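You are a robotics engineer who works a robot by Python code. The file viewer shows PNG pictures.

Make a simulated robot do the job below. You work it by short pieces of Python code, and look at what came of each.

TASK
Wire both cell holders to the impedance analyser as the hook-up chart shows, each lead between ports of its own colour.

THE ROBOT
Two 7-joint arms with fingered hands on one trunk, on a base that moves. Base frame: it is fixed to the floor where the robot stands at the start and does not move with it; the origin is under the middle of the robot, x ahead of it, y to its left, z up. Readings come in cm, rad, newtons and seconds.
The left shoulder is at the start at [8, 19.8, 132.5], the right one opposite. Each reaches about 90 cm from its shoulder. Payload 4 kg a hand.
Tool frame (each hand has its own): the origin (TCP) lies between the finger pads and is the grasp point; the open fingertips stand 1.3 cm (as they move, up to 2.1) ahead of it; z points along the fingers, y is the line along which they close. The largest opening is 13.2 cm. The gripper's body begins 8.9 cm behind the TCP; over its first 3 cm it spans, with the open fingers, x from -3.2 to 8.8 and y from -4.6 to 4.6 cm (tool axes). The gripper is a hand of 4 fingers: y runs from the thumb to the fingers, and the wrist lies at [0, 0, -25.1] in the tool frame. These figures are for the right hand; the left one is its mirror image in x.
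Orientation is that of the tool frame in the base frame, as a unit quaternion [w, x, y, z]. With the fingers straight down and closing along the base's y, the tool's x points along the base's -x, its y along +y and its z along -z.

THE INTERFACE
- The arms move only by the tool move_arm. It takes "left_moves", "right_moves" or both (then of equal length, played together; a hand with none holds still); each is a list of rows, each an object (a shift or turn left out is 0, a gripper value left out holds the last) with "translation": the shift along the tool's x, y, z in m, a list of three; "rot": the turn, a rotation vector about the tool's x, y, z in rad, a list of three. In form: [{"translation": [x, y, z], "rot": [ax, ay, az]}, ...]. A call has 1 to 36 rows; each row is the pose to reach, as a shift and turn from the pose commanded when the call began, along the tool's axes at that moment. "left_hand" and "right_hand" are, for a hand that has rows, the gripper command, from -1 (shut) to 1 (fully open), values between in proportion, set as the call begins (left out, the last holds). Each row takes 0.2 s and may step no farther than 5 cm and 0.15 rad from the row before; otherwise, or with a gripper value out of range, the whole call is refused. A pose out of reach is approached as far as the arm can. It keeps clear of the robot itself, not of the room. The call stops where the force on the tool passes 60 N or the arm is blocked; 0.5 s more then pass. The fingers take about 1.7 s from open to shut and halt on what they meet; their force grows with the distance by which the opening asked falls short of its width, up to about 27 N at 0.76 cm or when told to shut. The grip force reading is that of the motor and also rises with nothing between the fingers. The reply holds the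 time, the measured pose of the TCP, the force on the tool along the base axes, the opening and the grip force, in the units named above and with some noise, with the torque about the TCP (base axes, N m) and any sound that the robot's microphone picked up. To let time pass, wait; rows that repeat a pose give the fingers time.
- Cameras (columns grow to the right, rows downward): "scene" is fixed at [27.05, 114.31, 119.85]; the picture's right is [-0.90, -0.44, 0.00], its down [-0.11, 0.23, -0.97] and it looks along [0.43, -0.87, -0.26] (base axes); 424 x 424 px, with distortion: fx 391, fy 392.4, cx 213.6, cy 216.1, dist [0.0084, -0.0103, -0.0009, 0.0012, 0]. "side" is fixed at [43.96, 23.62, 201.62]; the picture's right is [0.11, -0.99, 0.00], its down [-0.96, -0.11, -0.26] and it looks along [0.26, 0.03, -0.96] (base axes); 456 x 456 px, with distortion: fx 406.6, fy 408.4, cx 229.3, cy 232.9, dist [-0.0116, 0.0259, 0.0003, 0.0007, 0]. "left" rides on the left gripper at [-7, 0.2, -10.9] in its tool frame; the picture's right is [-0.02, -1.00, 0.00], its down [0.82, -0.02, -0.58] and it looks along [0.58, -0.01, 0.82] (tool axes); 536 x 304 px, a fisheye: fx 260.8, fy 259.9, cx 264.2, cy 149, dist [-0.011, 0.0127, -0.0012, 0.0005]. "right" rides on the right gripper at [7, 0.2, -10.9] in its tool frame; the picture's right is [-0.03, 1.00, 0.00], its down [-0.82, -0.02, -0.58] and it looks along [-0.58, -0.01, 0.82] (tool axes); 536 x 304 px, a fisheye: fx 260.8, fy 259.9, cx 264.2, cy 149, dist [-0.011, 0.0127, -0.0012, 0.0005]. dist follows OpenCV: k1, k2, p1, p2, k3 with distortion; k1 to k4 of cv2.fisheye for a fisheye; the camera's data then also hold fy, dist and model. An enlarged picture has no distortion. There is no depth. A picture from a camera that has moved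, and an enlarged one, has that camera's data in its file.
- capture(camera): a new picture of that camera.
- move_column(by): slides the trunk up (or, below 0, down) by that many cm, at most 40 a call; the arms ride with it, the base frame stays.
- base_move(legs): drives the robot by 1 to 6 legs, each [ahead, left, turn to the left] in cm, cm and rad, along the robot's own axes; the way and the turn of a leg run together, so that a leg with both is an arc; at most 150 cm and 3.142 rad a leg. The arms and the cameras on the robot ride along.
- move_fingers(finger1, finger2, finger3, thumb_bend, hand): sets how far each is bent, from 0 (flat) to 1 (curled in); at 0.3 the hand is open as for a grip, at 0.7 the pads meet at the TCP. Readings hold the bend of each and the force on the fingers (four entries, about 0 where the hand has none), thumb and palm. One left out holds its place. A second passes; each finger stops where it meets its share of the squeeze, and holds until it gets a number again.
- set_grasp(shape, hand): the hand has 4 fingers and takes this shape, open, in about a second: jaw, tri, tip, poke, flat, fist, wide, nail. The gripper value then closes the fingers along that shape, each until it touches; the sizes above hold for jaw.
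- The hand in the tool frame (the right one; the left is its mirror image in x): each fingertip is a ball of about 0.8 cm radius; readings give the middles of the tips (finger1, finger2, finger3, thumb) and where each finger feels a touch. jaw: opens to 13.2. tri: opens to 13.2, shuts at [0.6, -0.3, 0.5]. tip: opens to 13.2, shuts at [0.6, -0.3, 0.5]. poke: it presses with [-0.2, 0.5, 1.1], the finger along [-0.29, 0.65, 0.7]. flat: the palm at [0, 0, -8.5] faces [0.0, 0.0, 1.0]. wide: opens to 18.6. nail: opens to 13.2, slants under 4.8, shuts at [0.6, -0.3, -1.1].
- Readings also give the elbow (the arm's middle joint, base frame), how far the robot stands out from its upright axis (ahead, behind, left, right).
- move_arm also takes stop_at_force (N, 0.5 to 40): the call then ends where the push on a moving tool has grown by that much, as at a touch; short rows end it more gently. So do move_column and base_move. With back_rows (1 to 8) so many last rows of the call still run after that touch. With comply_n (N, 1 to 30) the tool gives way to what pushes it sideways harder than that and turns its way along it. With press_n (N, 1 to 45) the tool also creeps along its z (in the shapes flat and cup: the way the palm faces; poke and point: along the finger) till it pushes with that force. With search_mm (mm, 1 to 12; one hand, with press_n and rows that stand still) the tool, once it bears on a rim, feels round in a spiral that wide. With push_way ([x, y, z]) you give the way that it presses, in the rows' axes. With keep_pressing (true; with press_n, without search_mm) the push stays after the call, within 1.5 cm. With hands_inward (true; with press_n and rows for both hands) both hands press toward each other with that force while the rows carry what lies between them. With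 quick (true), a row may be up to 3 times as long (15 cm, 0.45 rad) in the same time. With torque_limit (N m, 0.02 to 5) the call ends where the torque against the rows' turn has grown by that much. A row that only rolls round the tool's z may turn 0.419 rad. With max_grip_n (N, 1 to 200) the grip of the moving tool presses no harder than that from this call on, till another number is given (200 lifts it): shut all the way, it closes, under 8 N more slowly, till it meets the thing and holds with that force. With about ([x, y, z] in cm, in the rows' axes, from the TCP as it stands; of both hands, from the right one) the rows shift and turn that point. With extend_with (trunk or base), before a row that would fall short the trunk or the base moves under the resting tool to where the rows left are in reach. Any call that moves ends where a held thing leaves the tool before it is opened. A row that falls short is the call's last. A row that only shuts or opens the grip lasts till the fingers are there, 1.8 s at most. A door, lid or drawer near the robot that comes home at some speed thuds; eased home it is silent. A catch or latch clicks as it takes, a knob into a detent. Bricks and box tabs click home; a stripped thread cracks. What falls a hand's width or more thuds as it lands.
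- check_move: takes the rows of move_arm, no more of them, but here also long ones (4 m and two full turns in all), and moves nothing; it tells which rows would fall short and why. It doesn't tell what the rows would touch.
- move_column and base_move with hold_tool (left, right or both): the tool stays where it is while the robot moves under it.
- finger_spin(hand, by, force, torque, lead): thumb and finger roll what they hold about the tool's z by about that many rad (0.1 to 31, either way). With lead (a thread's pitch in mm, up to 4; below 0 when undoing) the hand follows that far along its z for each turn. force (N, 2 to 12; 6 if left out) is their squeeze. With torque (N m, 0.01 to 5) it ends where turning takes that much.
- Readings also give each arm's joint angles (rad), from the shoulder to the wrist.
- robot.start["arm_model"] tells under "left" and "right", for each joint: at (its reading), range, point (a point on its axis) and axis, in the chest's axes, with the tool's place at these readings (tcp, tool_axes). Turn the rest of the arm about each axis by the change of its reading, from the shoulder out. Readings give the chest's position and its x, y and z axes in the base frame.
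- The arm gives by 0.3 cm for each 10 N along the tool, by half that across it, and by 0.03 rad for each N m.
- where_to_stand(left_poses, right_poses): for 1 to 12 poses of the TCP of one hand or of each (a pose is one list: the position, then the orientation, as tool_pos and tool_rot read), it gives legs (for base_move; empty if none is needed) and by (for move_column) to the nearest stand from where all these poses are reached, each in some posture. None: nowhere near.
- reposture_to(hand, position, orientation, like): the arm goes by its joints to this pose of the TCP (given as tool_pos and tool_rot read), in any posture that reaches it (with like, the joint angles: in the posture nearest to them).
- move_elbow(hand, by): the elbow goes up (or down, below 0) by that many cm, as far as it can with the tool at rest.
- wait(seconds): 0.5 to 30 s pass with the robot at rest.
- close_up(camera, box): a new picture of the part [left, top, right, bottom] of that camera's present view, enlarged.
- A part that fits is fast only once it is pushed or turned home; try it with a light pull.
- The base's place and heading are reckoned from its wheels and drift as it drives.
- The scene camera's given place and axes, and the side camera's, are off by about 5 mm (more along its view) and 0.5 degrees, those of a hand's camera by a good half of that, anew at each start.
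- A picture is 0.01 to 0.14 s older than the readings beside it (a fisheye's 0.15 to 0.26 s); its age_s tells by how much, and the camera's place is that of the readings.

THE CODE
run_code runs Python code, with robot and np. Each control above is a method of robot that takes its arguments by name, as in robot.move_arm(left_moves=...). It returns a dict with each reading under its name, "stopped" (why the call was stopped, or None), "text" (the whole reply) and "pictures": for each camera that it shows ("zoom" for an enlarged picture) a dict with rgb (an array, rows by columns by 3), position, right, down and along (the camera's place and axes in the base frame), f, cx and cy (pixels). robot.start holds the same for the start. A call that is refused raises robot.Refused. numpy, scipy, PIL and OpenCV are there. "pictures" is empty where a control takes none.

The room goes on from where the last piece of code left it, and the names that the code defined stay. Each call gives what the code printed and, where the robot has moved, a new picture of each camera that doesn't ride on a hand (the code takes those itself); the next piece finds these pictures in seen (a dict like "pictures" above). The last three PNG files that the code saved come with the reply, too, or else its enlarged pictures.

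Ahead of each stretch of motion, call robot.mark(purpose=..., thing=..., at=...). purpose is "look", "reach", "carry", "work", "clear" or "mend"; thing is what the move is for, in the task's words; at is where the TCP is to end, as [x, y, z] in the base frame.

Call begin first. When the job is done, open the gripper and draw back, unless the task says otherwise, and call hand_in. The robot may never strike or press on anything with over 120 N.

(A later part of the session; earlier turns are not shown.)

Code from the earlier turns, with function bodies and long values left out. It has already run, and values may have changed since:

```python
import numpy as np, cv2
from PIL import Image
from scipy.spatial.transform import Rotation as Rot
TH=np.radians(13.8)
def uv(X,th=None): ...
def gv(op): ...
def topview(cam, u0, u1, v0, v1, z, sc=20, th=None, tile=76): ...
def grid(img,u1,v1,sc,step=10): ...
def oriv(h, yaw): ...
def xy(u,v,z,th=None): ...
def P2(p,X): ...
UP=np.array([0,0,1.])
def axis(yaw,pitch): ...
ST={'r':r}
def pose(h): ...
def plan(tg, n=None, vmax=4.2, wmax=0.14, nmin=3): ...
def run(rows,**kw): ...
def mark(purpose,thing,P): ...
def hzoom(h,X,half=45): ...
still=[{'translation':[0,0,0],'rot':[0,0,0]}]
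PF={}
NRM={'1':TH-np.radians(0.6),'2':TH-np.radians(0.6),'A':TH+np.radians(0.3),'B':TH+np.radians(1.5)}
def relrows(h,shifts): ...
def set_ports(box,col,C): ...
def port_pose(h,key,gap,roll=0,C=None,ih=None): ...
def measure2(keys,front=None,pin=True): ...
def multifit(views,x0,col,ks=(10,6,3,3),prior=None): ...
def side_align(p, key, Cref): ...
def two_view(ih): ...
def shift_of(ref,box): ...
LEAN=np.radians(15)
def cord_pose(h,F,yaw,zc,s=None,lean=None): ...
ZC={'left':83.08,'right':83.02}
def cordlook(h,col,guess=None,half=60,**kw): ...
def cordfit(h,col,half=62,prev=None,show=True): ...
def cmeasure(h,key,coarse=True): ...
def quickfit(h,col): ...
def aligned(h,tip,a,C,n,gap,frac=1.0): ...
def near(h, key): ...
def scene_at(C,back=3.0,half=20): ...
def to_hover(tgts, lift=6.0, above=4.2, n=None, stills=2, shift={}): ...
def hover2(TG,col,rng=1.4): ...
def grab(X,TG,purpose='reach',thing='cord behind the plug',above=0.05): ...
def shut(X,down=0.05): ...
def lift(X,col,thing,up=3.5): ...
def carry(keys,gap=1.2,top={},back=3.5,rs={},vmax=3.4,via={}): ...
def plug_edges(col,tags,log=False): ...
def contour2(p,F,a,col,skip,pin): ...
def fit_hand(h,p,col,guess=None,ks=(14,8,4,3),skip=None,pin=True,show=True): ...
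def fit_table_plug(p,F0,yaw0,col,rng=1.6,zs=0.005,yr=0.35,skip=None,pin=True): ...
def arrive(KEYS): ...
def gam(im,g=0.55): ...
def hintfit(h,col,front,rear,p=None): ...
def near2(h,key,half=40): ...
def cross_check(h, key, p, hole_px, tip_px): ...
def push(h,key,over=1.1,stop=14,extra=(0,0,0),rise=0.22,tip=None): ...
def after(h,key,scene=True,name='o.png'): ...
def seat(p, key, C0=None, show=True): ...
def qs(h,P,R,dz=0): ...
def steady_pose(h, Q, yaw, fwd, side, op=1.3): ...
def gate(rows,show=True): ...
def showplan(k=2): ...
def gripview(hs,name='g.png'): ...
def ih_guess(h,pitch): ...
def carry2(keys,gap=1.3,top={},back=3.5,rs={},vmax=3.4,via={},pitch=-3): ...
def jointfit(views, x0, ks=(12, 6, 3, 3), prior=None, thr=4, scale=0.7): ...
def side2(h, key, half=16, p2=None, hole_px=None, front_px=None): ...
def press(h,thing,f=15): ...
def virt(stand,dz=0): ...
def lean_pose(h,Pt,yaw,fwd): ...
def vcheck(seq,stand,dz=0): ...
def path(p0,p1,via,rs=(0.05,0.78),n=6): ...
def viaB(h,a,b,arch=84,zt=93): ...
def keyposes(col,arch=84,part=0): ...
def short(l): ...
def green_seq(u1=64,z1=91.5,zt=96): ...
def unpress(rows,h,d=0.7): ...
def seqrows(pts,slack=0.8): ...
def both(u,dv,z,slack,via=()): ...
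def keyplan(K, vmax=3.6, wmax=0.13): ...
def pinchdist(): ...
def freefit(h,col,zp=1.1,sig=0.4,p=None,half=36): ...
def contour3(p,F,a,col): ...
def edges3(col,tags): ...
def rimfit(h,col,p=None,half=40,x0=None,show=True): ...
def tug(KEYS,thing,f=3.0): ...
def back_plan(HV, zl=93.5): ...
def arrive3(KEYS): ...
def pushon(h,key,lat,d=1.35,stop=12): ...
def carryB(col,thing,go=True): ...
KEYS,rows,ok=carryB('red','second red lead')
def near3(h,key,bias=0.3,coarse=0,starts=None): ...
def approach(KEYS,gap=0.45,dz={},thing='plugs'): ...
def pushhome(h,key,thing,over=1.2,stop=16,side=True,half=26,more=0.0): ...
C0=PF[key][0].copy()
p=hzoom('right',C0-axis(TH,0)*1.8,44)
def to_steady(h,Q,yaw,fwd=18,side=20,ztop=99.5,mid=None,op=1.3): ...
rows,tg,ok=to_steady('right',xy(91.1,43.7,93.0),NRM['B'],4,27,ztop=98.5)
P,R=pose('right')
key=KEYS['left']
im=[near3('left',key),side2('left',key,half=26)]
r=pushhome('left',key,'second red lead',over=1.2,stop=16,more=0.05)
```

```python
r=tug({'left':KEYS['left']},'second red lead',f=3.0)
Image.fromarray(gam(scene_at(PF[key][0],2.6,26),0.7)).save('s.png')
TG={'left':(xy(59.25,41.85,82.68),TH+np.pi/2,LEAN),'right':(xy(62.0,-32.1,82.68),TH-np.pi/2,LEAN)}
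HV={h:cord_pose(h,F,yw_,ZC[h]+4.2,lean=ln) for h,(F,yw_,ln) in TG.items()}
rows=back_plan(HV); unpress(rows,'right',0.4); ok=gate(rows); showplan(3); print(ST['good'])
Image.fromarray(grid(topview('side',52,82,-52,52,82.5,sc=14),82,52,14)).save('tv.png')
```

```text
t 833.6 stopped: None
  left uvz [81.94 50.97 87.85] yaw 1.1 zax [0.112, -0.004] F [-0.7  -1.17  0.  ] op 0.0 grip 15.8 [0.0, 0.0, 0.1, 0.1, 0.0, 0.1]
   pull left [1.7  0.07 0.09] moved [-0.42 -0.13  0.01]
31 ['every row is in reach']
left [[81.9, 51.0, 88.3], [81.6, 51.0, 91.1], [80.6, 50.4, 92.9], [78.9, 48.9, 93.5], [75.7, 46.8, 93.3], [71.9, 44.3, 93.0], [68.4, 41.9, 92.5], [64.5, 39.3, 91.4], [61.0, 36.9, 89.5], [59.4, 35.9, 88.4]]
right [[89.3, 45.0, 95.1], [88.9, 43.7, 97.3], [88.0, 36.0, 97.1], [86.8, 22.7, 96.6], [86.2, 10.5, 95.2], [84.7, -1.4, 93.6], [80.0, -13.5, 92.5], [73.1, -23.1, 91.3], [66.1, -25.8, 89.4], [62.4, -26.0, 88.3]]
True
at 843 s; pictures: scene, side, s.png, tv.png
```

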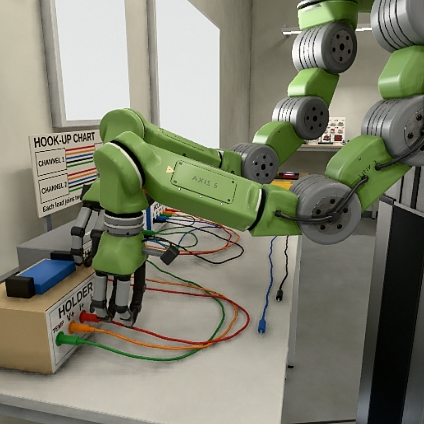

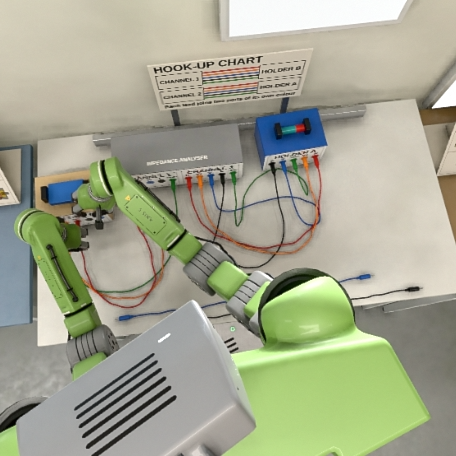

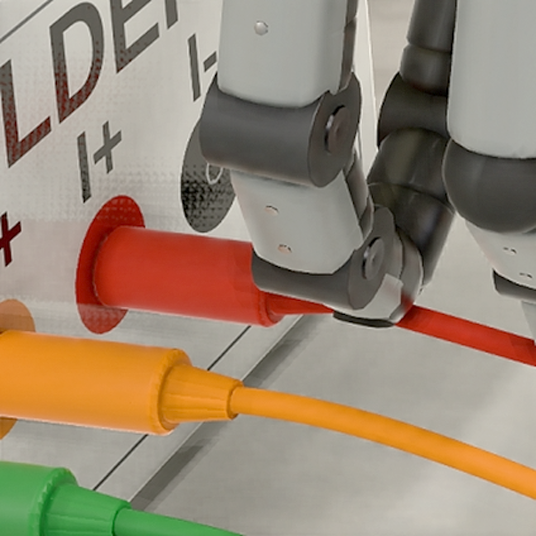

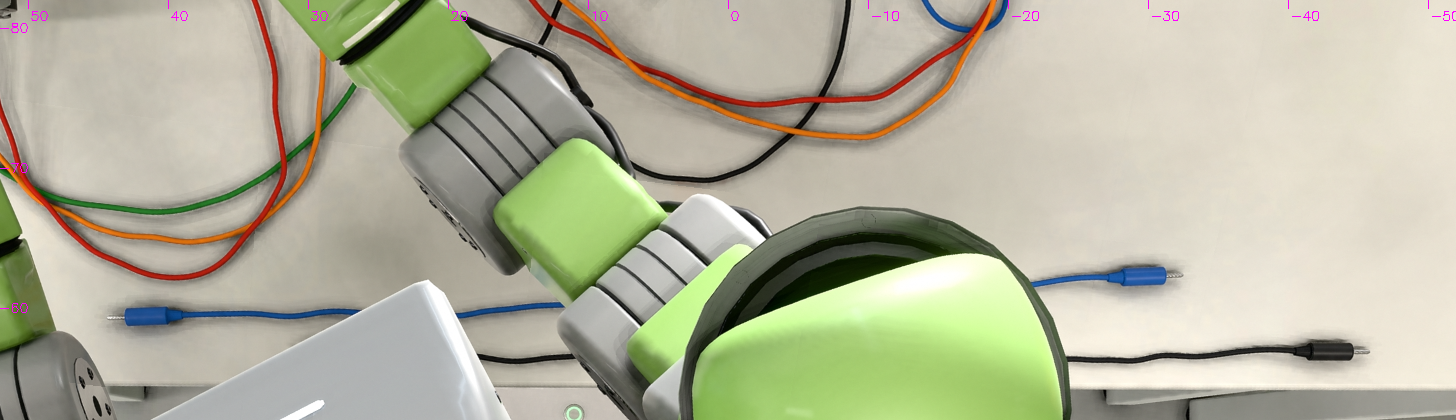

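```python
assert ok
mark('reach','second blue lead',HV['left'][0]); r=run(rows,left_hand=gv(1.3),right_hand=gv(1.3))
X=hover2(TG,'blue'); print(r['left_joint angles'],r['right_joint angles'],uv(r['left_elbow']),uv(r['right_elbow']))
```

```text
t 850.8 stopped: None
  left uvz [59.24 35.92 88.22] yaw 89.9 zax [0.0, -0.254] F [ 0.19 -0.05 -0.3 ] op 1.28 grip 0.0 [0.1, 0.1, 0.0, 0.1, 0.0, 0.0]
  right uvz [ 61.63 -26.21  88.62] yaw -90.3 zax [-0.016, 0.249] F [ 0.7   0.34 -0.3 ] op 1.38 grip 0.1 [0.1, 0.0, 0.1, 0.1, 0.1, 0.1]
left plug front [59.35 41.77 82.68] yaw 92.2 inl 0.93
right plug front [ 62.03 -32.13  82.66] yaw -87.7 inl 0.82
[-0.11, -1.018, 1.114, 1.714, 1.14, -2.353, 0.737] [1.546, -0.684, 1.487, 0.922, 2.168, 2.581, 0.887] [ 29.07  35.73 108.85] [ 51.83  -3.35 111.67]
at 851 s; pictures: scene, side, o.png
```

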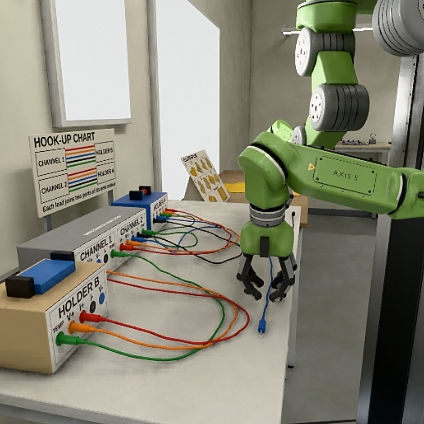

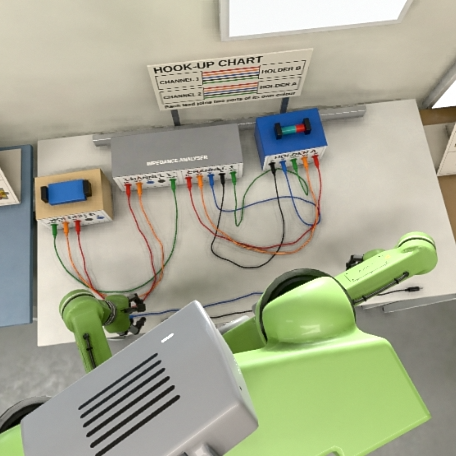

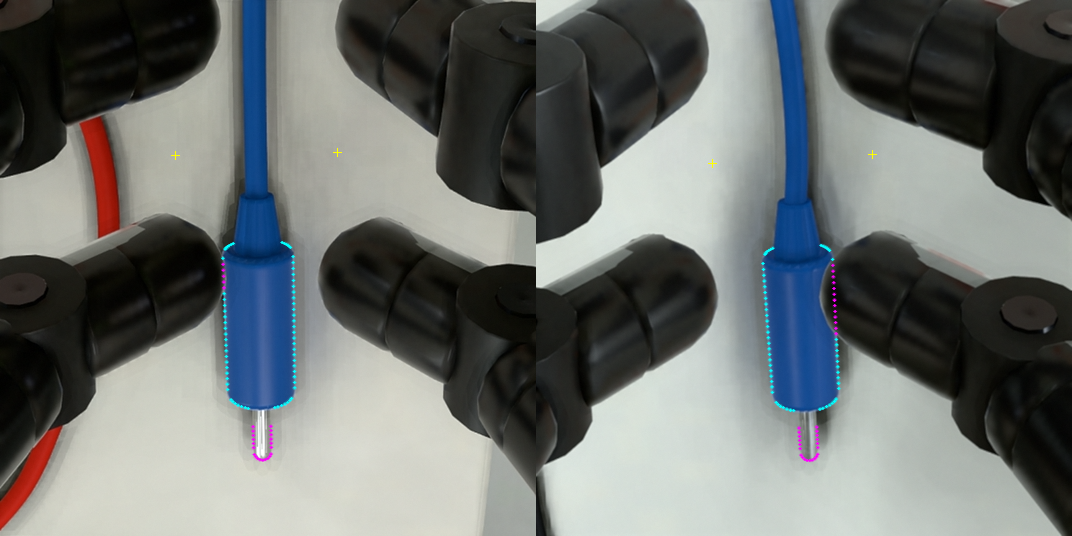

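```python
tg={h:dict(zip(('P','R'),cord_pose(h,x[:3],x[3],ZC[h]))) for h,x in X.items()}; assert gate(plan(tg,n=7))
r=grab(X,TG,thing='second blue lead'); r=shut(X); gripview(X)
assert all(r[h+'_opening']<0.15 for h in X)
tg={h:dict(P=pose(h)[0]+UP*3.5-axis(X[h][3],0)*0.5) for h in X}; assert gate(plan(tg,n=4))
r=lift(X,'blue','second blue lead')
set_ports('B','red',xy(88.6,51.22,86.83))
KEYS,rows,ok=carryB('blue','second blue lead',go=False)
```

```text
7 ['every row is in reach']
t 852.7 stopped: None
  left uvz [59.46 35.7  84.15] yaw 92.3 zax [0.01, -0.26] F [-0.41 -0.   -0.3 ] op 1.28 grip 0.2 [0.0, 0.0, 0.0, 0.1, 0.0, 0.0]
  right uvz [ 61.76 -25.92  83.89] yaw -87.9 zax [-0.012, 0.259] F [-0.22 -0.05 -0.6 ] op 1.38 grip 0.1 [0.0, 0.1, 0.1, 0.0, 0.0, 0.1]
t 853.5 stopped: None
  left uvz [59.57 35.51 83.96] yaw 92.3 zax [0.013, -0.261] F [0.87 0.61 1.5 ] op 1.27 grip 0.1 [0.0, 1.0, 0.6, 0.0, 0.0, 0.1]
  right uvz [ 61.81 -25.92  84.03] yaw -87.8 zax [-0.01, 0.251] F [-0.22 -0.05  5.  ] op 1.39 grip 0.1 [0.1, 1.2, 3.5, 0.1, 0.0, 0.1]
   tip centre z 83.01 [None, [2.33, 1.25, 1.41], [2.26, -1.31, 1.44], None]
   tip centre z 83.09 [None, [-2.27, 1.33, 1.41], [-2.33, -1.48, 1.41], None]
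t 855.3 stopped: None
  left uvz [59.62 35.52 84.01] yaw 92.3 zax [0.013, -0.258] F [-2.13 -0.71  5.3 ] op 0.0 grip 16.4 [0.1, 0.1, 8.2, 0.0, 0.1, 0.0]
  right uvz [ 61.83 -25.93  84.07] yaw -87.8 zax [-0.007, 0.253] F [-0.44  1.96  8.3 ] op 0.0 grip 16.2 [0.0, 11.6, 0.1, 0.1, 0.0, 0.0]
   [[-1.88, 0.71, 0.63], [1.82, 0.46, 0.61], [1.82, -0.48, 0.6], [-1.89, -0.34, 0.53]] [None, None, [2.19, -0.19, 0.93], None]
   [[1.8, 0.72, 0.71], [-1.81, 0.58, 0.63], [-1.79, -0.38, 0.63], [1.85, -0.29, 0.59]] [None, [-2.16, 0.18, 1.14], None, None]
4 ['every row is in reach']
t 858.5 stopped: None
  left uvz [59.63 35.04 87.39] yaw 92.3 zax [0.013, -0.261] F [ 0.19  0.36 -0.9 ] op 0.0 grip 15.9 [0.0, 0.1, 0.1, 0.0, 0.0, 0.1]
  right uvz [ 61.61 -25.46  87.25] yaw -87.7 zax [-0.011, 0.258] F [-0.97  0.24 -0.8 ] op 0.0 grip 16.6 [0.1, 0.1, 0.0, 0.0, 0.0, 0.0]
left in hand: front [6.33, 0.66, 0.64] yaw 9.2 pitch 5.0 z at pinch 1.03 inl 0.89 | world yaw 83.0 pitch -10.0 tip [60.22 42.39 84.88]
right in hand: front [6.48, -0.07, 0.33] yaw -1.5 pitch 8.0 z at pinch 0.99 inl 1.0 | world yaw -89.2 pitch -6.9 tip [ 61.81 -33.03  85.09]
29 ['every row is in reach']
left [[59.8, 35.1, 87.5], [62.0, 35.5, 89.4], [67.4, 37.4, 93.2], [73.6, 41.5, 95.8], [75.7, 42.9, 95.7], [77.0, 43.6, 94.5], [78.6, 43.9, 91.0], [79.5, 43.9, 87.8]]
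right [[61.9, -25.3, 87.4], [65.8, -23.3, 89.8], [74.6, -16.8, 93.8], [83.8, -6.9, 94.9], [86.1, 5.9, 94.9], [86.7, 19.8, 94.2], [87.5, 28.5, 91.3], [88.5, 28.9, 87.9]]
True [63.4 62.5 60.1 56.4 52.2 43.9 33.9 22.9 18.  17.7]
at 861 s; pictures: scene, side, g.png, o.png
```

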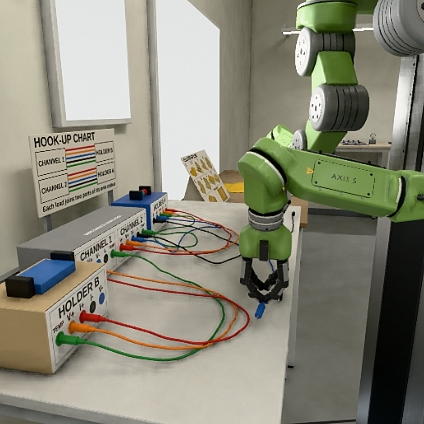

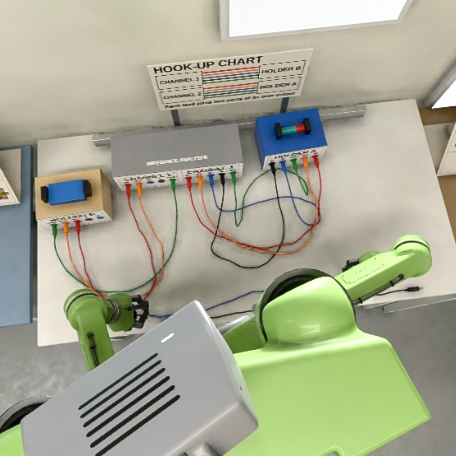

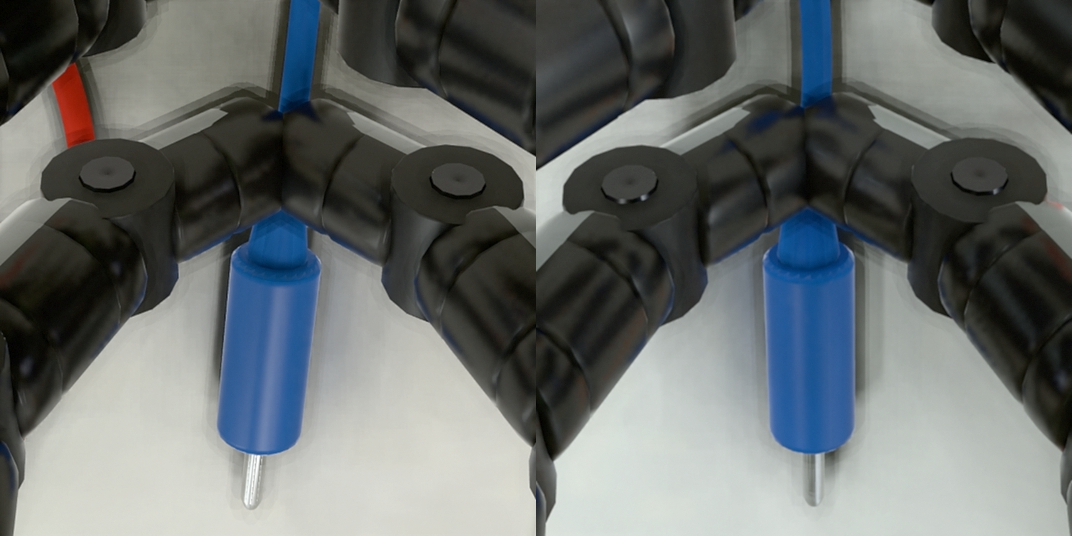

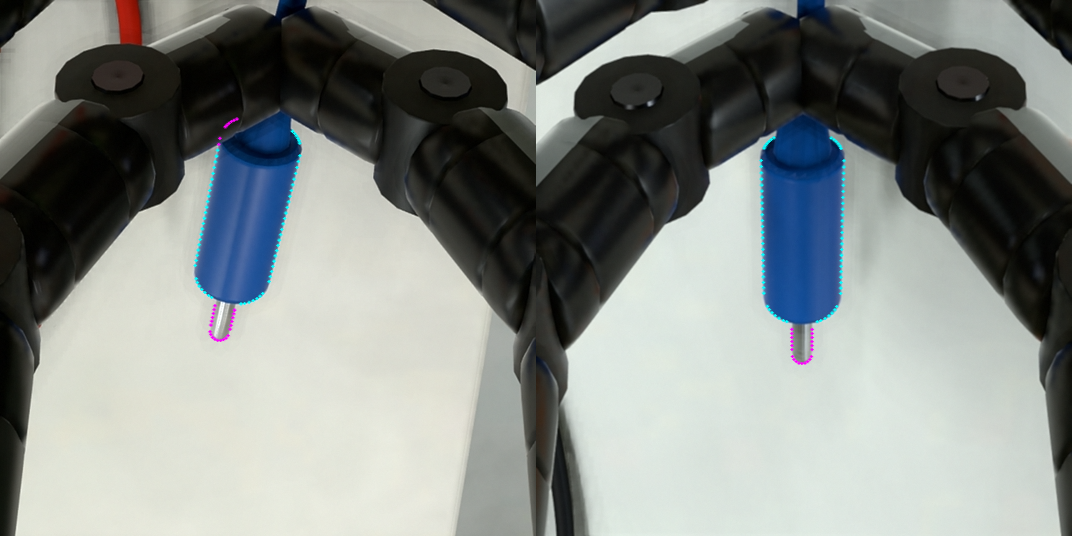

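```python
assert ok
mark('carry','second blue lead',ST['plan']['left'][-1][0]); r=run(rows); arrive3(KEYS)
Image.fromarray(side2('left',KEYS['left'],half=26)).save('s.png')
Image.fromarray(grid(topview('side',52,104,0,66,82.5,sc=14),104,66,14)).save('tv.png')
```

```text
t 868.7 stopped: None
  left uvz [79.46 44.13 87.66] yaw 8.0 zax [-0.004, -0.004] F [ 0.07 -0.12  0.  ] op 0.0 grip 15.8 [0.0, 0.1, 0.1, 0.0, 0.0, 0.0]
  right uvz [88.59 28.98 88.11] yaw 0.2 zax [-0.032, -0.0] F [ 0.19 -0.05 -0.5 ] op 0.0 grip 15.4 [0.0, 0.1, 0.0, 0.1, 0.1, 0.0]
left front [6.3, 0.38, 1.33] zp 1.07 inl 0.95 1.0 | yaw 1.0 pitch -3.6 port [88.83 44.55 86.76] hole-tip [ 1.46 -0.16  0.76]
right front [6.37, -0.34, 1.46] zp 1.11 inl 0.95 1.0 | yaw -2.0 pitch -6.1 port [97.78 28.89 86.96] hole-tip [1.26 0.3  0.87]
left side view: inl 0.84 1.0 | pitch -2.4 hole-tip [ 1.48 -0.16  0.72] anchor [-0.13 -0.05 -0.05]
at 884 s; pictures: scene, side, o.png, s.png, tv.png
```

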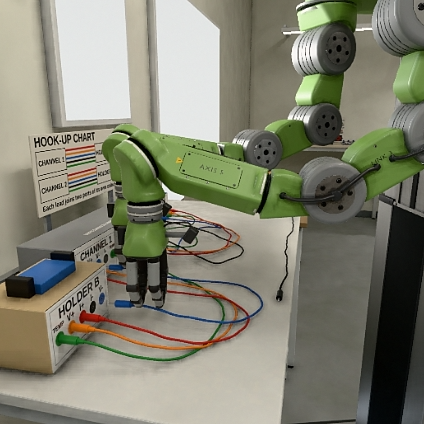

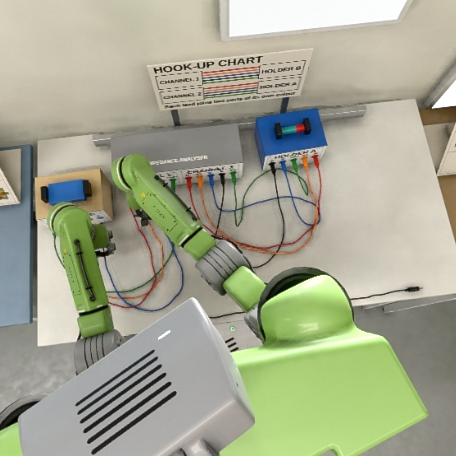

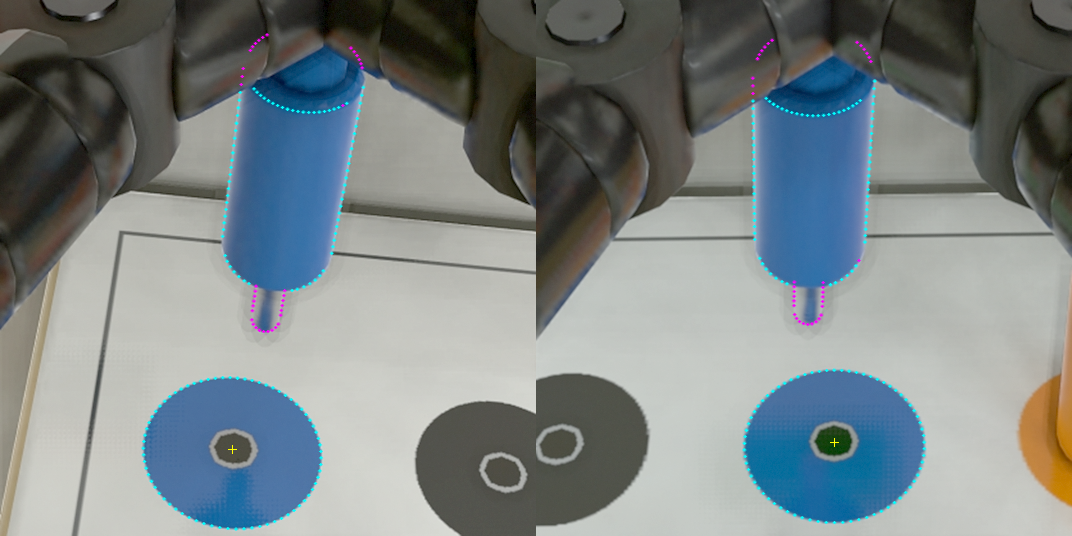

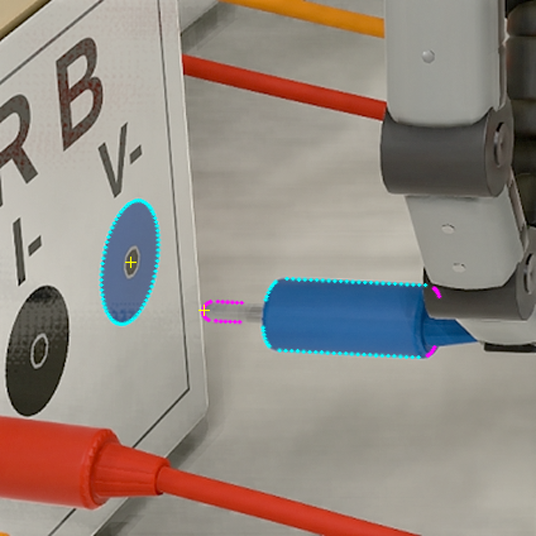

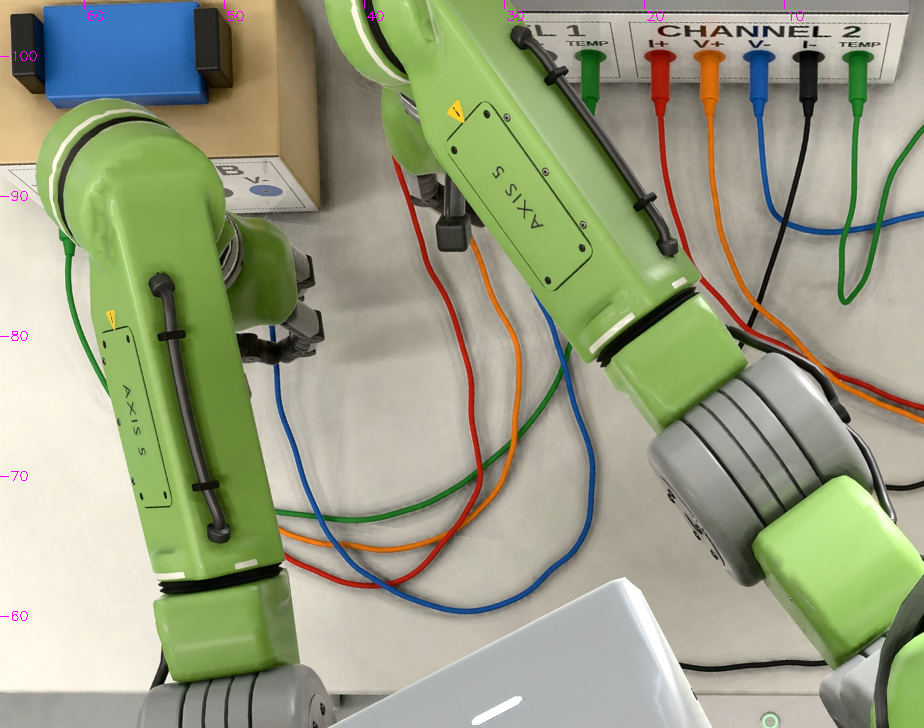

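```python
r=approach(KEYS,0.5,thing='second blue lead')
im=[near3(h,k) for h,k in KEYS.items()]+[side2('left',KEYS['left'],half=26)]; Image.fromarray(np.hstack(im)).save('o.png')
```

```text
t 887.7 stopped: None
  left uvz [80.11 43.86 87.88] yaw 7.4 zax [0.056, 0.003] F [ 0.51 -0.02  0.7 ] op 0.0 grip 15.5 [0.0, 0.0, 0.0, 0.1, 0.0, 0.0]
  right uvz [89.37 28.91 88.13] yaw 2.2 zax [0.071, 0.003] F [-0.34  1.11 -0.3 ] op 0.0 grip 15.6 [0.0, 0.0, 0.1, 0.1, 0.0, 0.0]
left front [6.33, 0.36, 1.36] zp 1.09 inl 0.93 0.94 | yaw 0.7 pitch -0.1 port [88.71 44.34 86.73] hole-tip [ 0.58 -0.06  0.04]
right front [6.42, -0.36, 1.6] zp 1.16 inl 0.9 0.88 | yaw -0.3 pitch -1.4 port [97.93 28.79 86.98] hole-tip [0.4  0.02 0.21]
left side view: inl 0.84 1.0 | pitch 0.9 hole-tip [ 0.61 -0.06 -0.  ] anchor [-0.31 -0.16 -0.03]
at 892 s; pictures: scene, side, o.png
```

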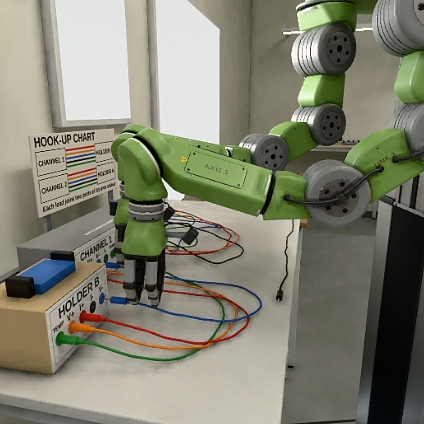

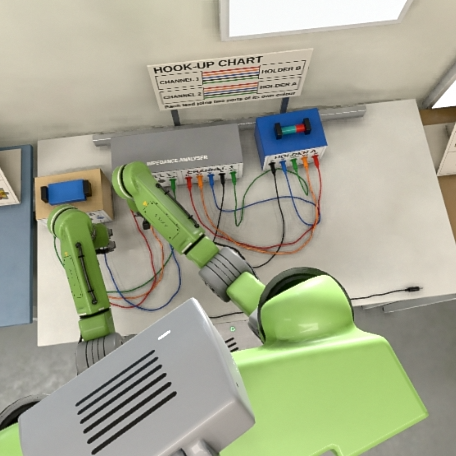

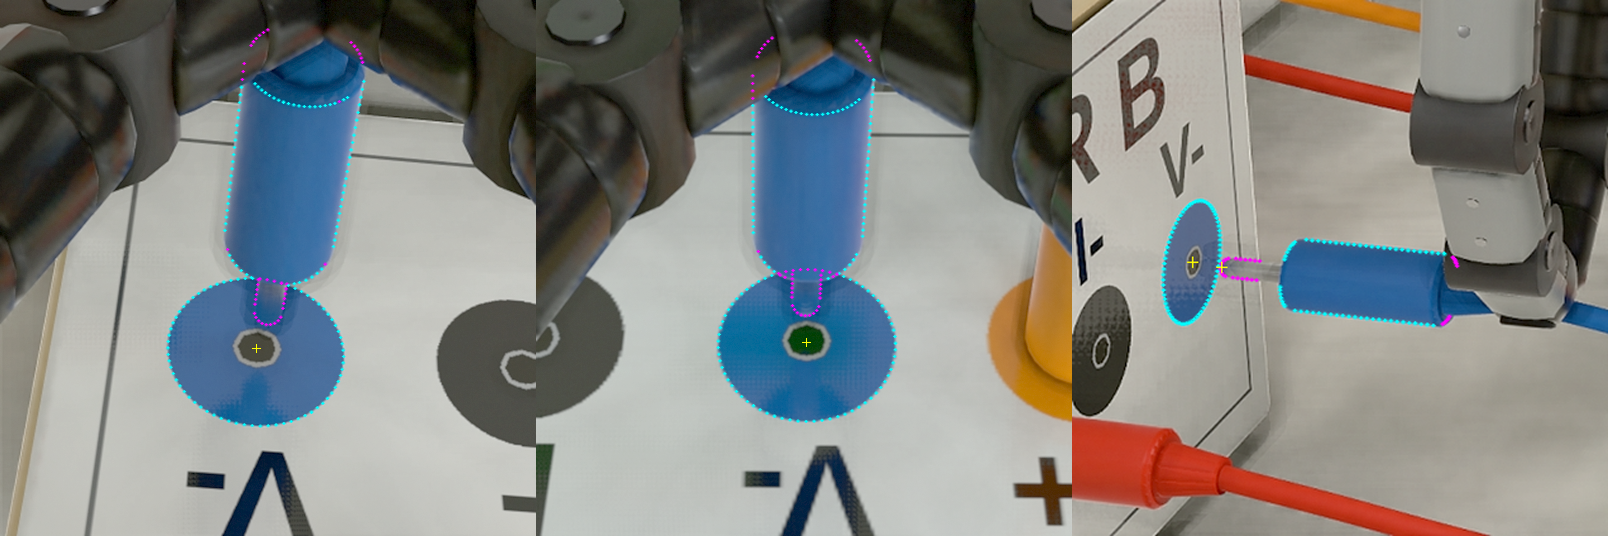

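```python
key=KEYS['right']; Image.fromarray(side2('right',key,half=20)).save('s.png')
```

```text
right side view: inl 0.74 0.44 | pitch -0.1 hole-tip [0.59 0.02 0.07] anchor [-0.17 -0.17  0.17]
at 894 s; pictures: s.png
```

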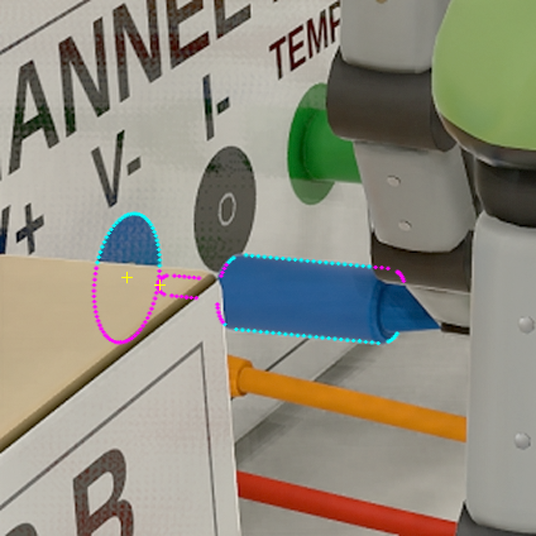

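```python
C0=PF[key][0].copy(); r=pushhome('right',key,'second blue lead',over=1.3,stop=17,half=20)
```

```text
rise 0.18
t 899.1 stopped: stopped in row 21 (right hand): the force on the tool changed by as much as was asked; the commanded pose now lies on the row's line, as far along as the tool got
  right uvz [91.55 28.92 88.05] yaw 2.0 zax [0.056, 0.0] F [-5.8   1.12  0.5 ] op 0.0 grip 15.8 [0.0, 0.0, 0.0, 0.0, 0.0, 0.0]
  >> heard: snap
  >> stopped in row 21 (right hand): the force on the tool changed by as much as was asked; the commanded pose now lies on the row's line, as far along as the tool got
   moved [ 2.19  0.01 -0.08] of 3.24 rows 22
at 900 s; pictures: scene, side, o.png
```

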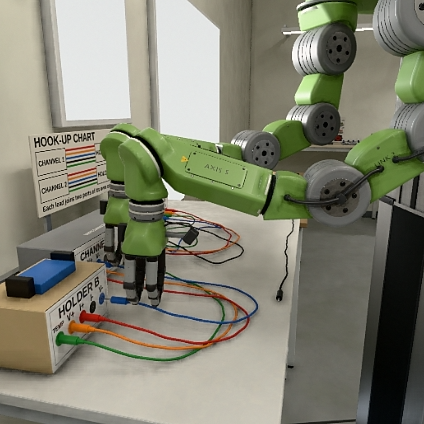

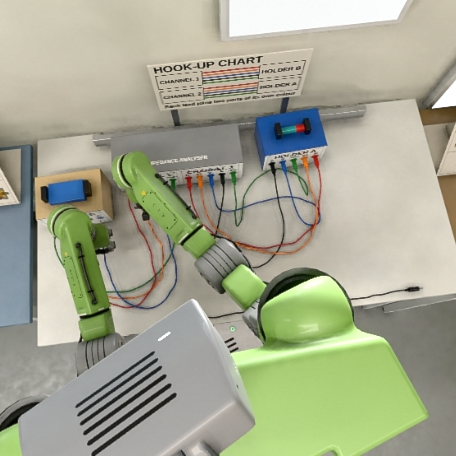

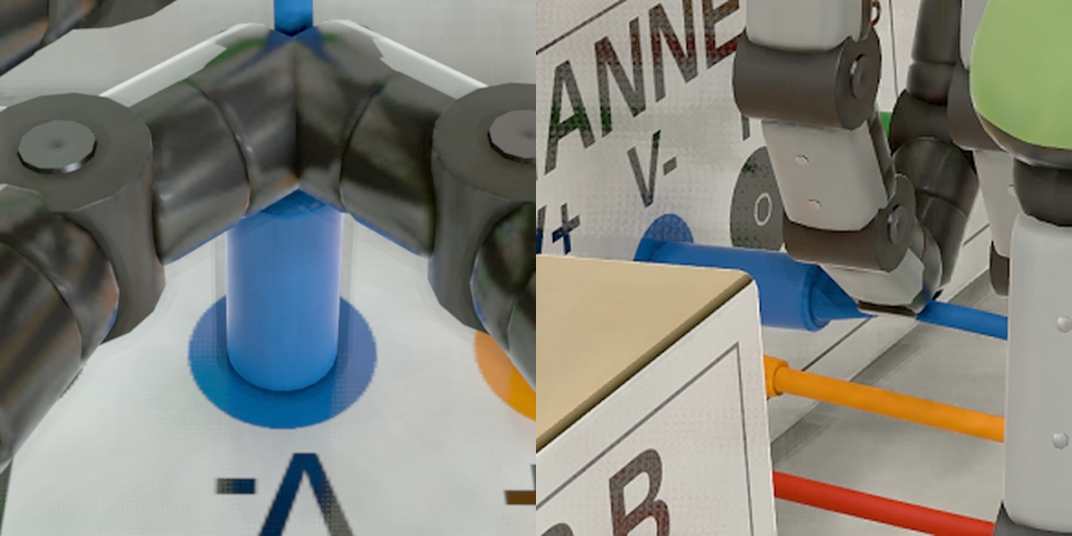

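```python
r=tug({'right':KEYS['right']},'second blue lead',f=3.0)
p=hzoom('right',C0-axis(TH,0)*1.8,44); Image.fromarray(gam(p['rgb'],0.6)).save('o.png')
def to_edge(u=95.0,v=43.3,yaw=88,fwd=20):
    h='right'; yw=TH+np.radians(yaw); R=Rot.from_rotvec(-np.cross(UP,axis(yw,0))*np.radians(fwd)).as_matrix()@oriv(h,yw)
    P=xy(u,v,93.85)-R@np.array([-1.8,0,0.5]); a=uv(pose(h)[0]); b=uv(P)
    tg={h:dict(P=P+UP*0.8,R=R,via=[xy(a[0]-0.2,a[1],96.5),xy((a[0]+b[0])/2,(a[1]+b[1])/2-1,98),P+UP*4+xy(0,-1,0)],rs=(0.2,0.9))}
    rows=plan(tg); rows={k:still*2+v for k,v in rows.items()}; ok=gate(rows); print(uv(P),uv(R[:,2]))
    t2={'right_moves':rows['right_moves']+[rows['right_moves'][-1]]*2,'left_moves':still*len(rows['right_moves'])+relrows('left',[axis(TH,0)*1.5,axis(TH,0)*3])['left_moves']}
    return rows,tg,ok and gate(t2)
rows,tg,ok=to_edge(); showplan(2)
```

```text
t 902.5 stopped: None
  right uvz [90.96 28.93 88.3 ] yaw 2.3 zax [0.071, 0.005] F [ 0.24 -0.27  0.  ] op 0.0 grip 15.3 [0.1, 0.0, 0.0, 0.1, 0.0, 0.0]
   pull right [-0.18  0.13 -0.45] moved [-0.59  0.01  0.25]
24 ['every row is in reach']
[94.94 41.44 93.7 ] [ 0.01  0.34 -0.94]
26 ['every row is in reach']
right [[91.0, 28.9, 88.4], [90.9, 28.9, 89.2], [90.9, 29.0, 91.1], [91.0, 29.4, 93.8], [91.3, 30.3, 96.3], [92.2, 32.5, 97.5], [93.2, 35.0, 97.8], [94.0, 37.6, 97.8], [94.7, 40.0, 96.9], [94.9, 41.1, 95.4], [94.9, 41.4, 94.6]]
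at 904 s; pictures: scene, side, o.png
```

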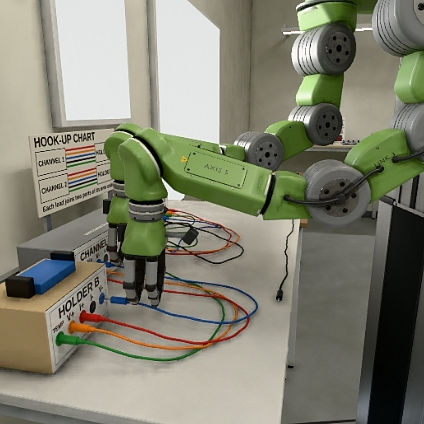

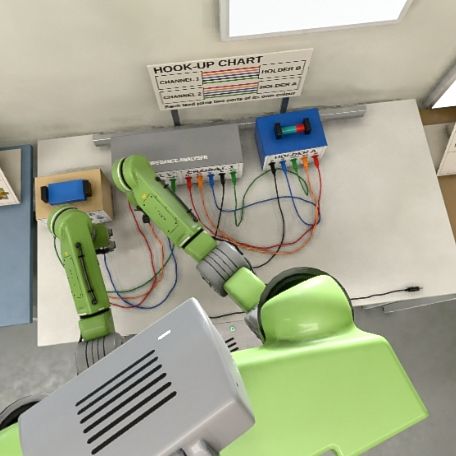

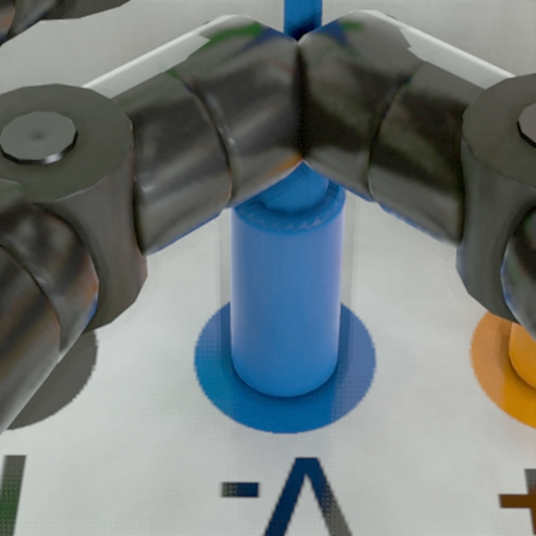

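```python
assert ok
mark('reach','Holder B',tg['right']['P']); r=run(rows,right_hand=gv(1.3))
P,R=pose('right'); tips=[P+R@np.array(t_) for t_ in r['right_fingertips']]; print([uv(t_) for t_ in tips])
pr=hzoom('right',xy(95,43,93),90); im=gam(pr['rgb'],0.7)
for t_ in tips[1:3]:
    q=P2(pr,t_*[1,1,0]+UP*93); cv2.drawMarker(im,(int(q[0]),int(q[1])),(255,255,0),cv2.MARKER_CROSS,11,1)
Image.fromarray(np.hstack([im,gam(scene_at(xy(95,43,93),0,40),0.8)])).save('o.png')
```

```text
t 910.5 stopped: None
  right uvz [95.05 41.38 94.54] yaw 87.7 zax [0.012, 0.341] F [-0.41 -0.   -0.2 ] op 1.22 grip 0.1 [0.0, 0.0, 0.0, 0.1, 0.1, 0.1]
[array([93.65, 39.91, 93.48]), array([93.75, 43.28, 94.66]), array([96.53, 43.2 , 94.65]), array([96.39, 39.81, 93.47])]
at 912 s; pictures: scene, side, o.png
```

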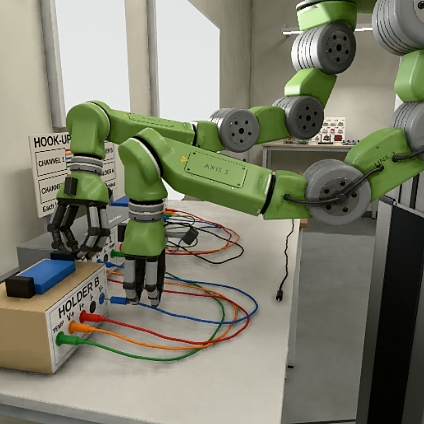

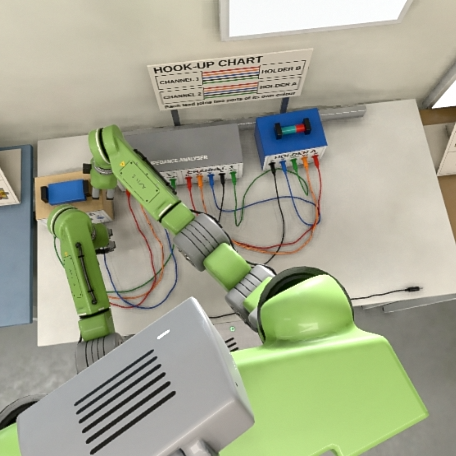

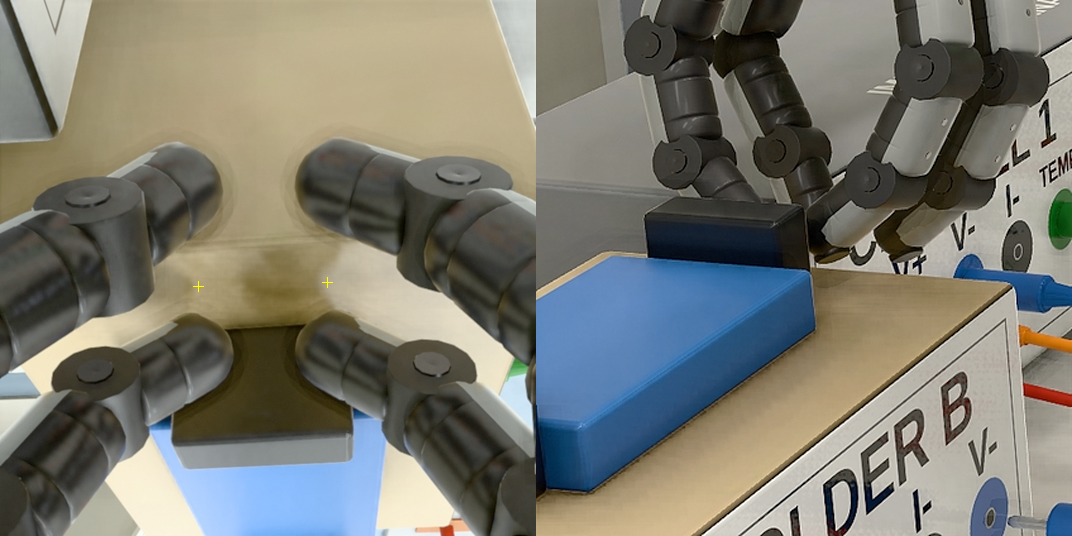

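```python
r=press('right','Holder B',15); key=KEYS['left']
im=[near3('left',key),side2('left',key,half=26)]; Image.fromarray(np.hstack(im)).save('o.png')
```

```text
t 913.9 stopped: None
  right uvz [94.99 41.53 93.8 ] yaw 88.0 zax [0.017, 0.356] F [-1.7  -0.61 16.2 ] op 1.25 grip 0.2 [0.0, 10.4, 6.4, 0.0, 0.1, 0.0]
[None, [-1.44, 1.16, 1.33], [-1.37, -1.17, 1.34], None]
left front [6.32, 0.38, 1.34] zp 1.08 inl 0.93 0.93 | yaw 0.4 pitch 0.1 port [88.92 44.42 86.74] hole-tip [ 0.68  0.02 -0.02]
left side view: inl 0.84 1.0 | pitch 1.0 hole-tip [ 0.67  0.02 -0.06] anchor [-0.11 -0.06 -0.01]
at 917 s; pictures: scene, side, o.png
```

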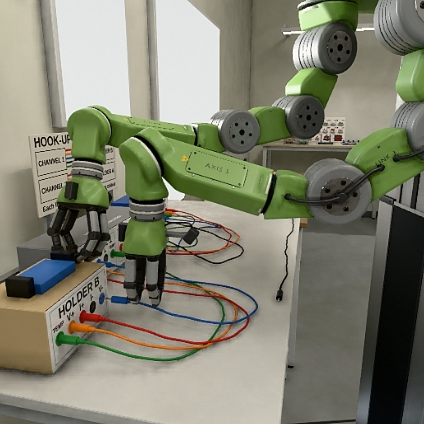

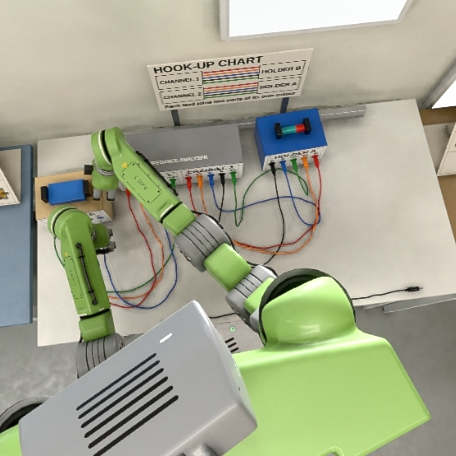

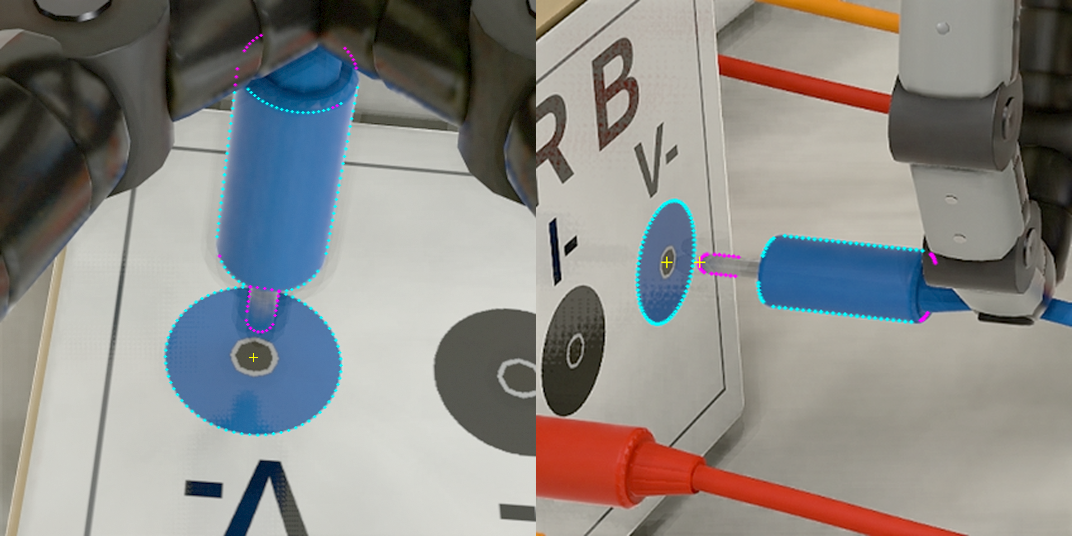

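```python
r=pushhome('left',key,'second blue lead',over=1.2,stop=16,more=0.05)
```

```text
rise 0.35
t 921.6 stopped: stopped in row 20 (left hand): the force on the tool changed by as much as was asked; the commanded pose now lies on the row's line, as far along as the tool got
  left uvz [82.45 44.03 88.05] yaw 7.2 zax [0.048, 0.003] F [-7.68 -1.1  -0.1 ] op 0.0 grip 16.0 [0.0, 0.1, 0.0, 0.0, 0.0, 0.0]
  >> heard: snap
  >> stopped in row 20 (left hand): the force on the tool changed by as much as was asked; the commanded pose now lies on the row's line, as far along as the tool got
   moved [2.24 0.13 0.14] of 3.28 rows 22
at 923 s; pictures: scene, side, o.png
```

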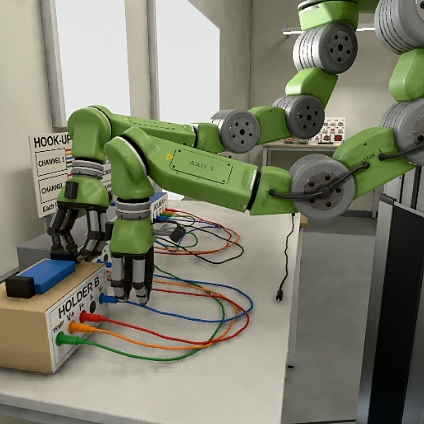

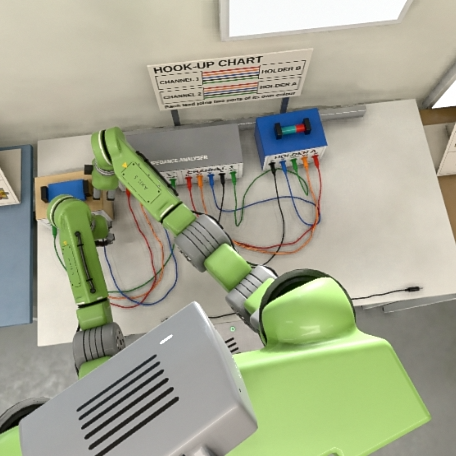

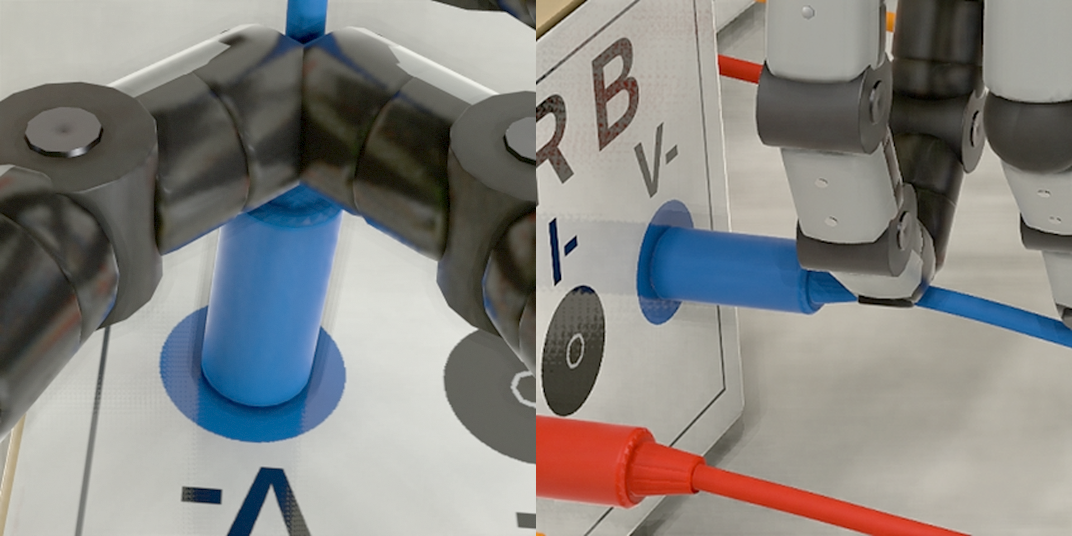

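```python
r=tug({'left':KEYS['left']},'second blue lead',f=3.0)
Image.fromarray(gam(scene_at(PF[key][0],2.6,26),0.7)).save('s.png')
TG={'left':(xy(57.0,28.4,82.68),TH+np.pi/2,LEAN),'right':(xy(56.5,-45.5,82.68),TH-np.radians(88),LEAN)}
HV={h:cord_pose(h,F,yw_,ZC[h]+4.2,lean=ln) for h,(F,yw_,ln) in TG.items()}
aL,aR=uv(pose('left')[0]),uv(pose('right')[0]); bL,bR=uv(HV['left'][0]),uv(HV['right'][0])
mixL=lambda t,z: xy(aL[0]+(bL[0]-aL[0])*t,aL[1]+(bL[1]-aL[1])*t,z)
K={'left':([(xy(aL[0]-0.3,aL[1],aL[2]+3),0.0),(mixL(0.12,93),0.2),(mixL(0.42,92.5),0.52),(mixL(0.78,91),0.85),(HV['left'][0],1)],HV['left'][1]),
   'right':([(xy(aR[0]-0.3,aR[1]-1.0,aR[2]+2.4),0.0),(xy(89,22,95.5),0.25),(xy(84,-3,93.5),0.53),(xy(69,-30,91),0.85),(HV['right'][0],1)],HV['right'][1])}
rows=keyplan(K,vmax=4.4,wmax=0.135); print(ST['good'],len(rows['left_moves']),rows['right_moves'][-1]['rot']); showplan(3); print(len(rows['left_moves']))
ok=gate(rows)
Image.fromarray(grid(topview('side',52,82,-52,52,82.5,sc=14),82,52,14)).save('tv.png')
```

```text
t 925.9 stopped: None
  left uvz [81.89 44.01 88.24] yaw 7.2 zax [0.054, 0.005] F [0.05 0.19 0.2 ] op 0.0 grip 15.5 [0.1, 0.2, 0.0, 0.0, 0.1, 0.1]
   pull left [0.17 0.03 0.02] moved [-0.56 -0.03  0.19]
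False 36 [0.15248448962145555, 0.03993179998525357, 3.070248488649797]
left [[81.9, 44.0, 88.7], [81.6, 44.0, 91.2], [81.0, 43.7, 92.2], [79.9, 42.5, 92.9], [78.1, 40.7, 93.0], [75.0, 37.9, 92.8], [71.4, 34.9, 92.5], [68.2, 32.1, 92.1], [64.9, 29.2, 91.6], [61.5, 26.2, 90.7], [58.7, 23.8, 89.2], [57.3, 22.6, 88.4]]
right [[95.1, 41.4, 94.1], [94.9, 40.5, 96.1], [93.7, 36.9, 96.1], [90.9, 28.6, 95.8], [88.2, 18.5, 95.3], [86.2, 7.9, 94.5], [84.0, -3.0, 93.5], [79.9, -13.6, 92.7], [73.7, -23.8, 91.8], [67.0, -32.2, 90.6], [60.5, -37.0, 89.1], [57.1, -38.9, 88.4]]
36
36 ['every row is in reach']
at 936 s; pictures: scene, side, s.png, tv.png
```

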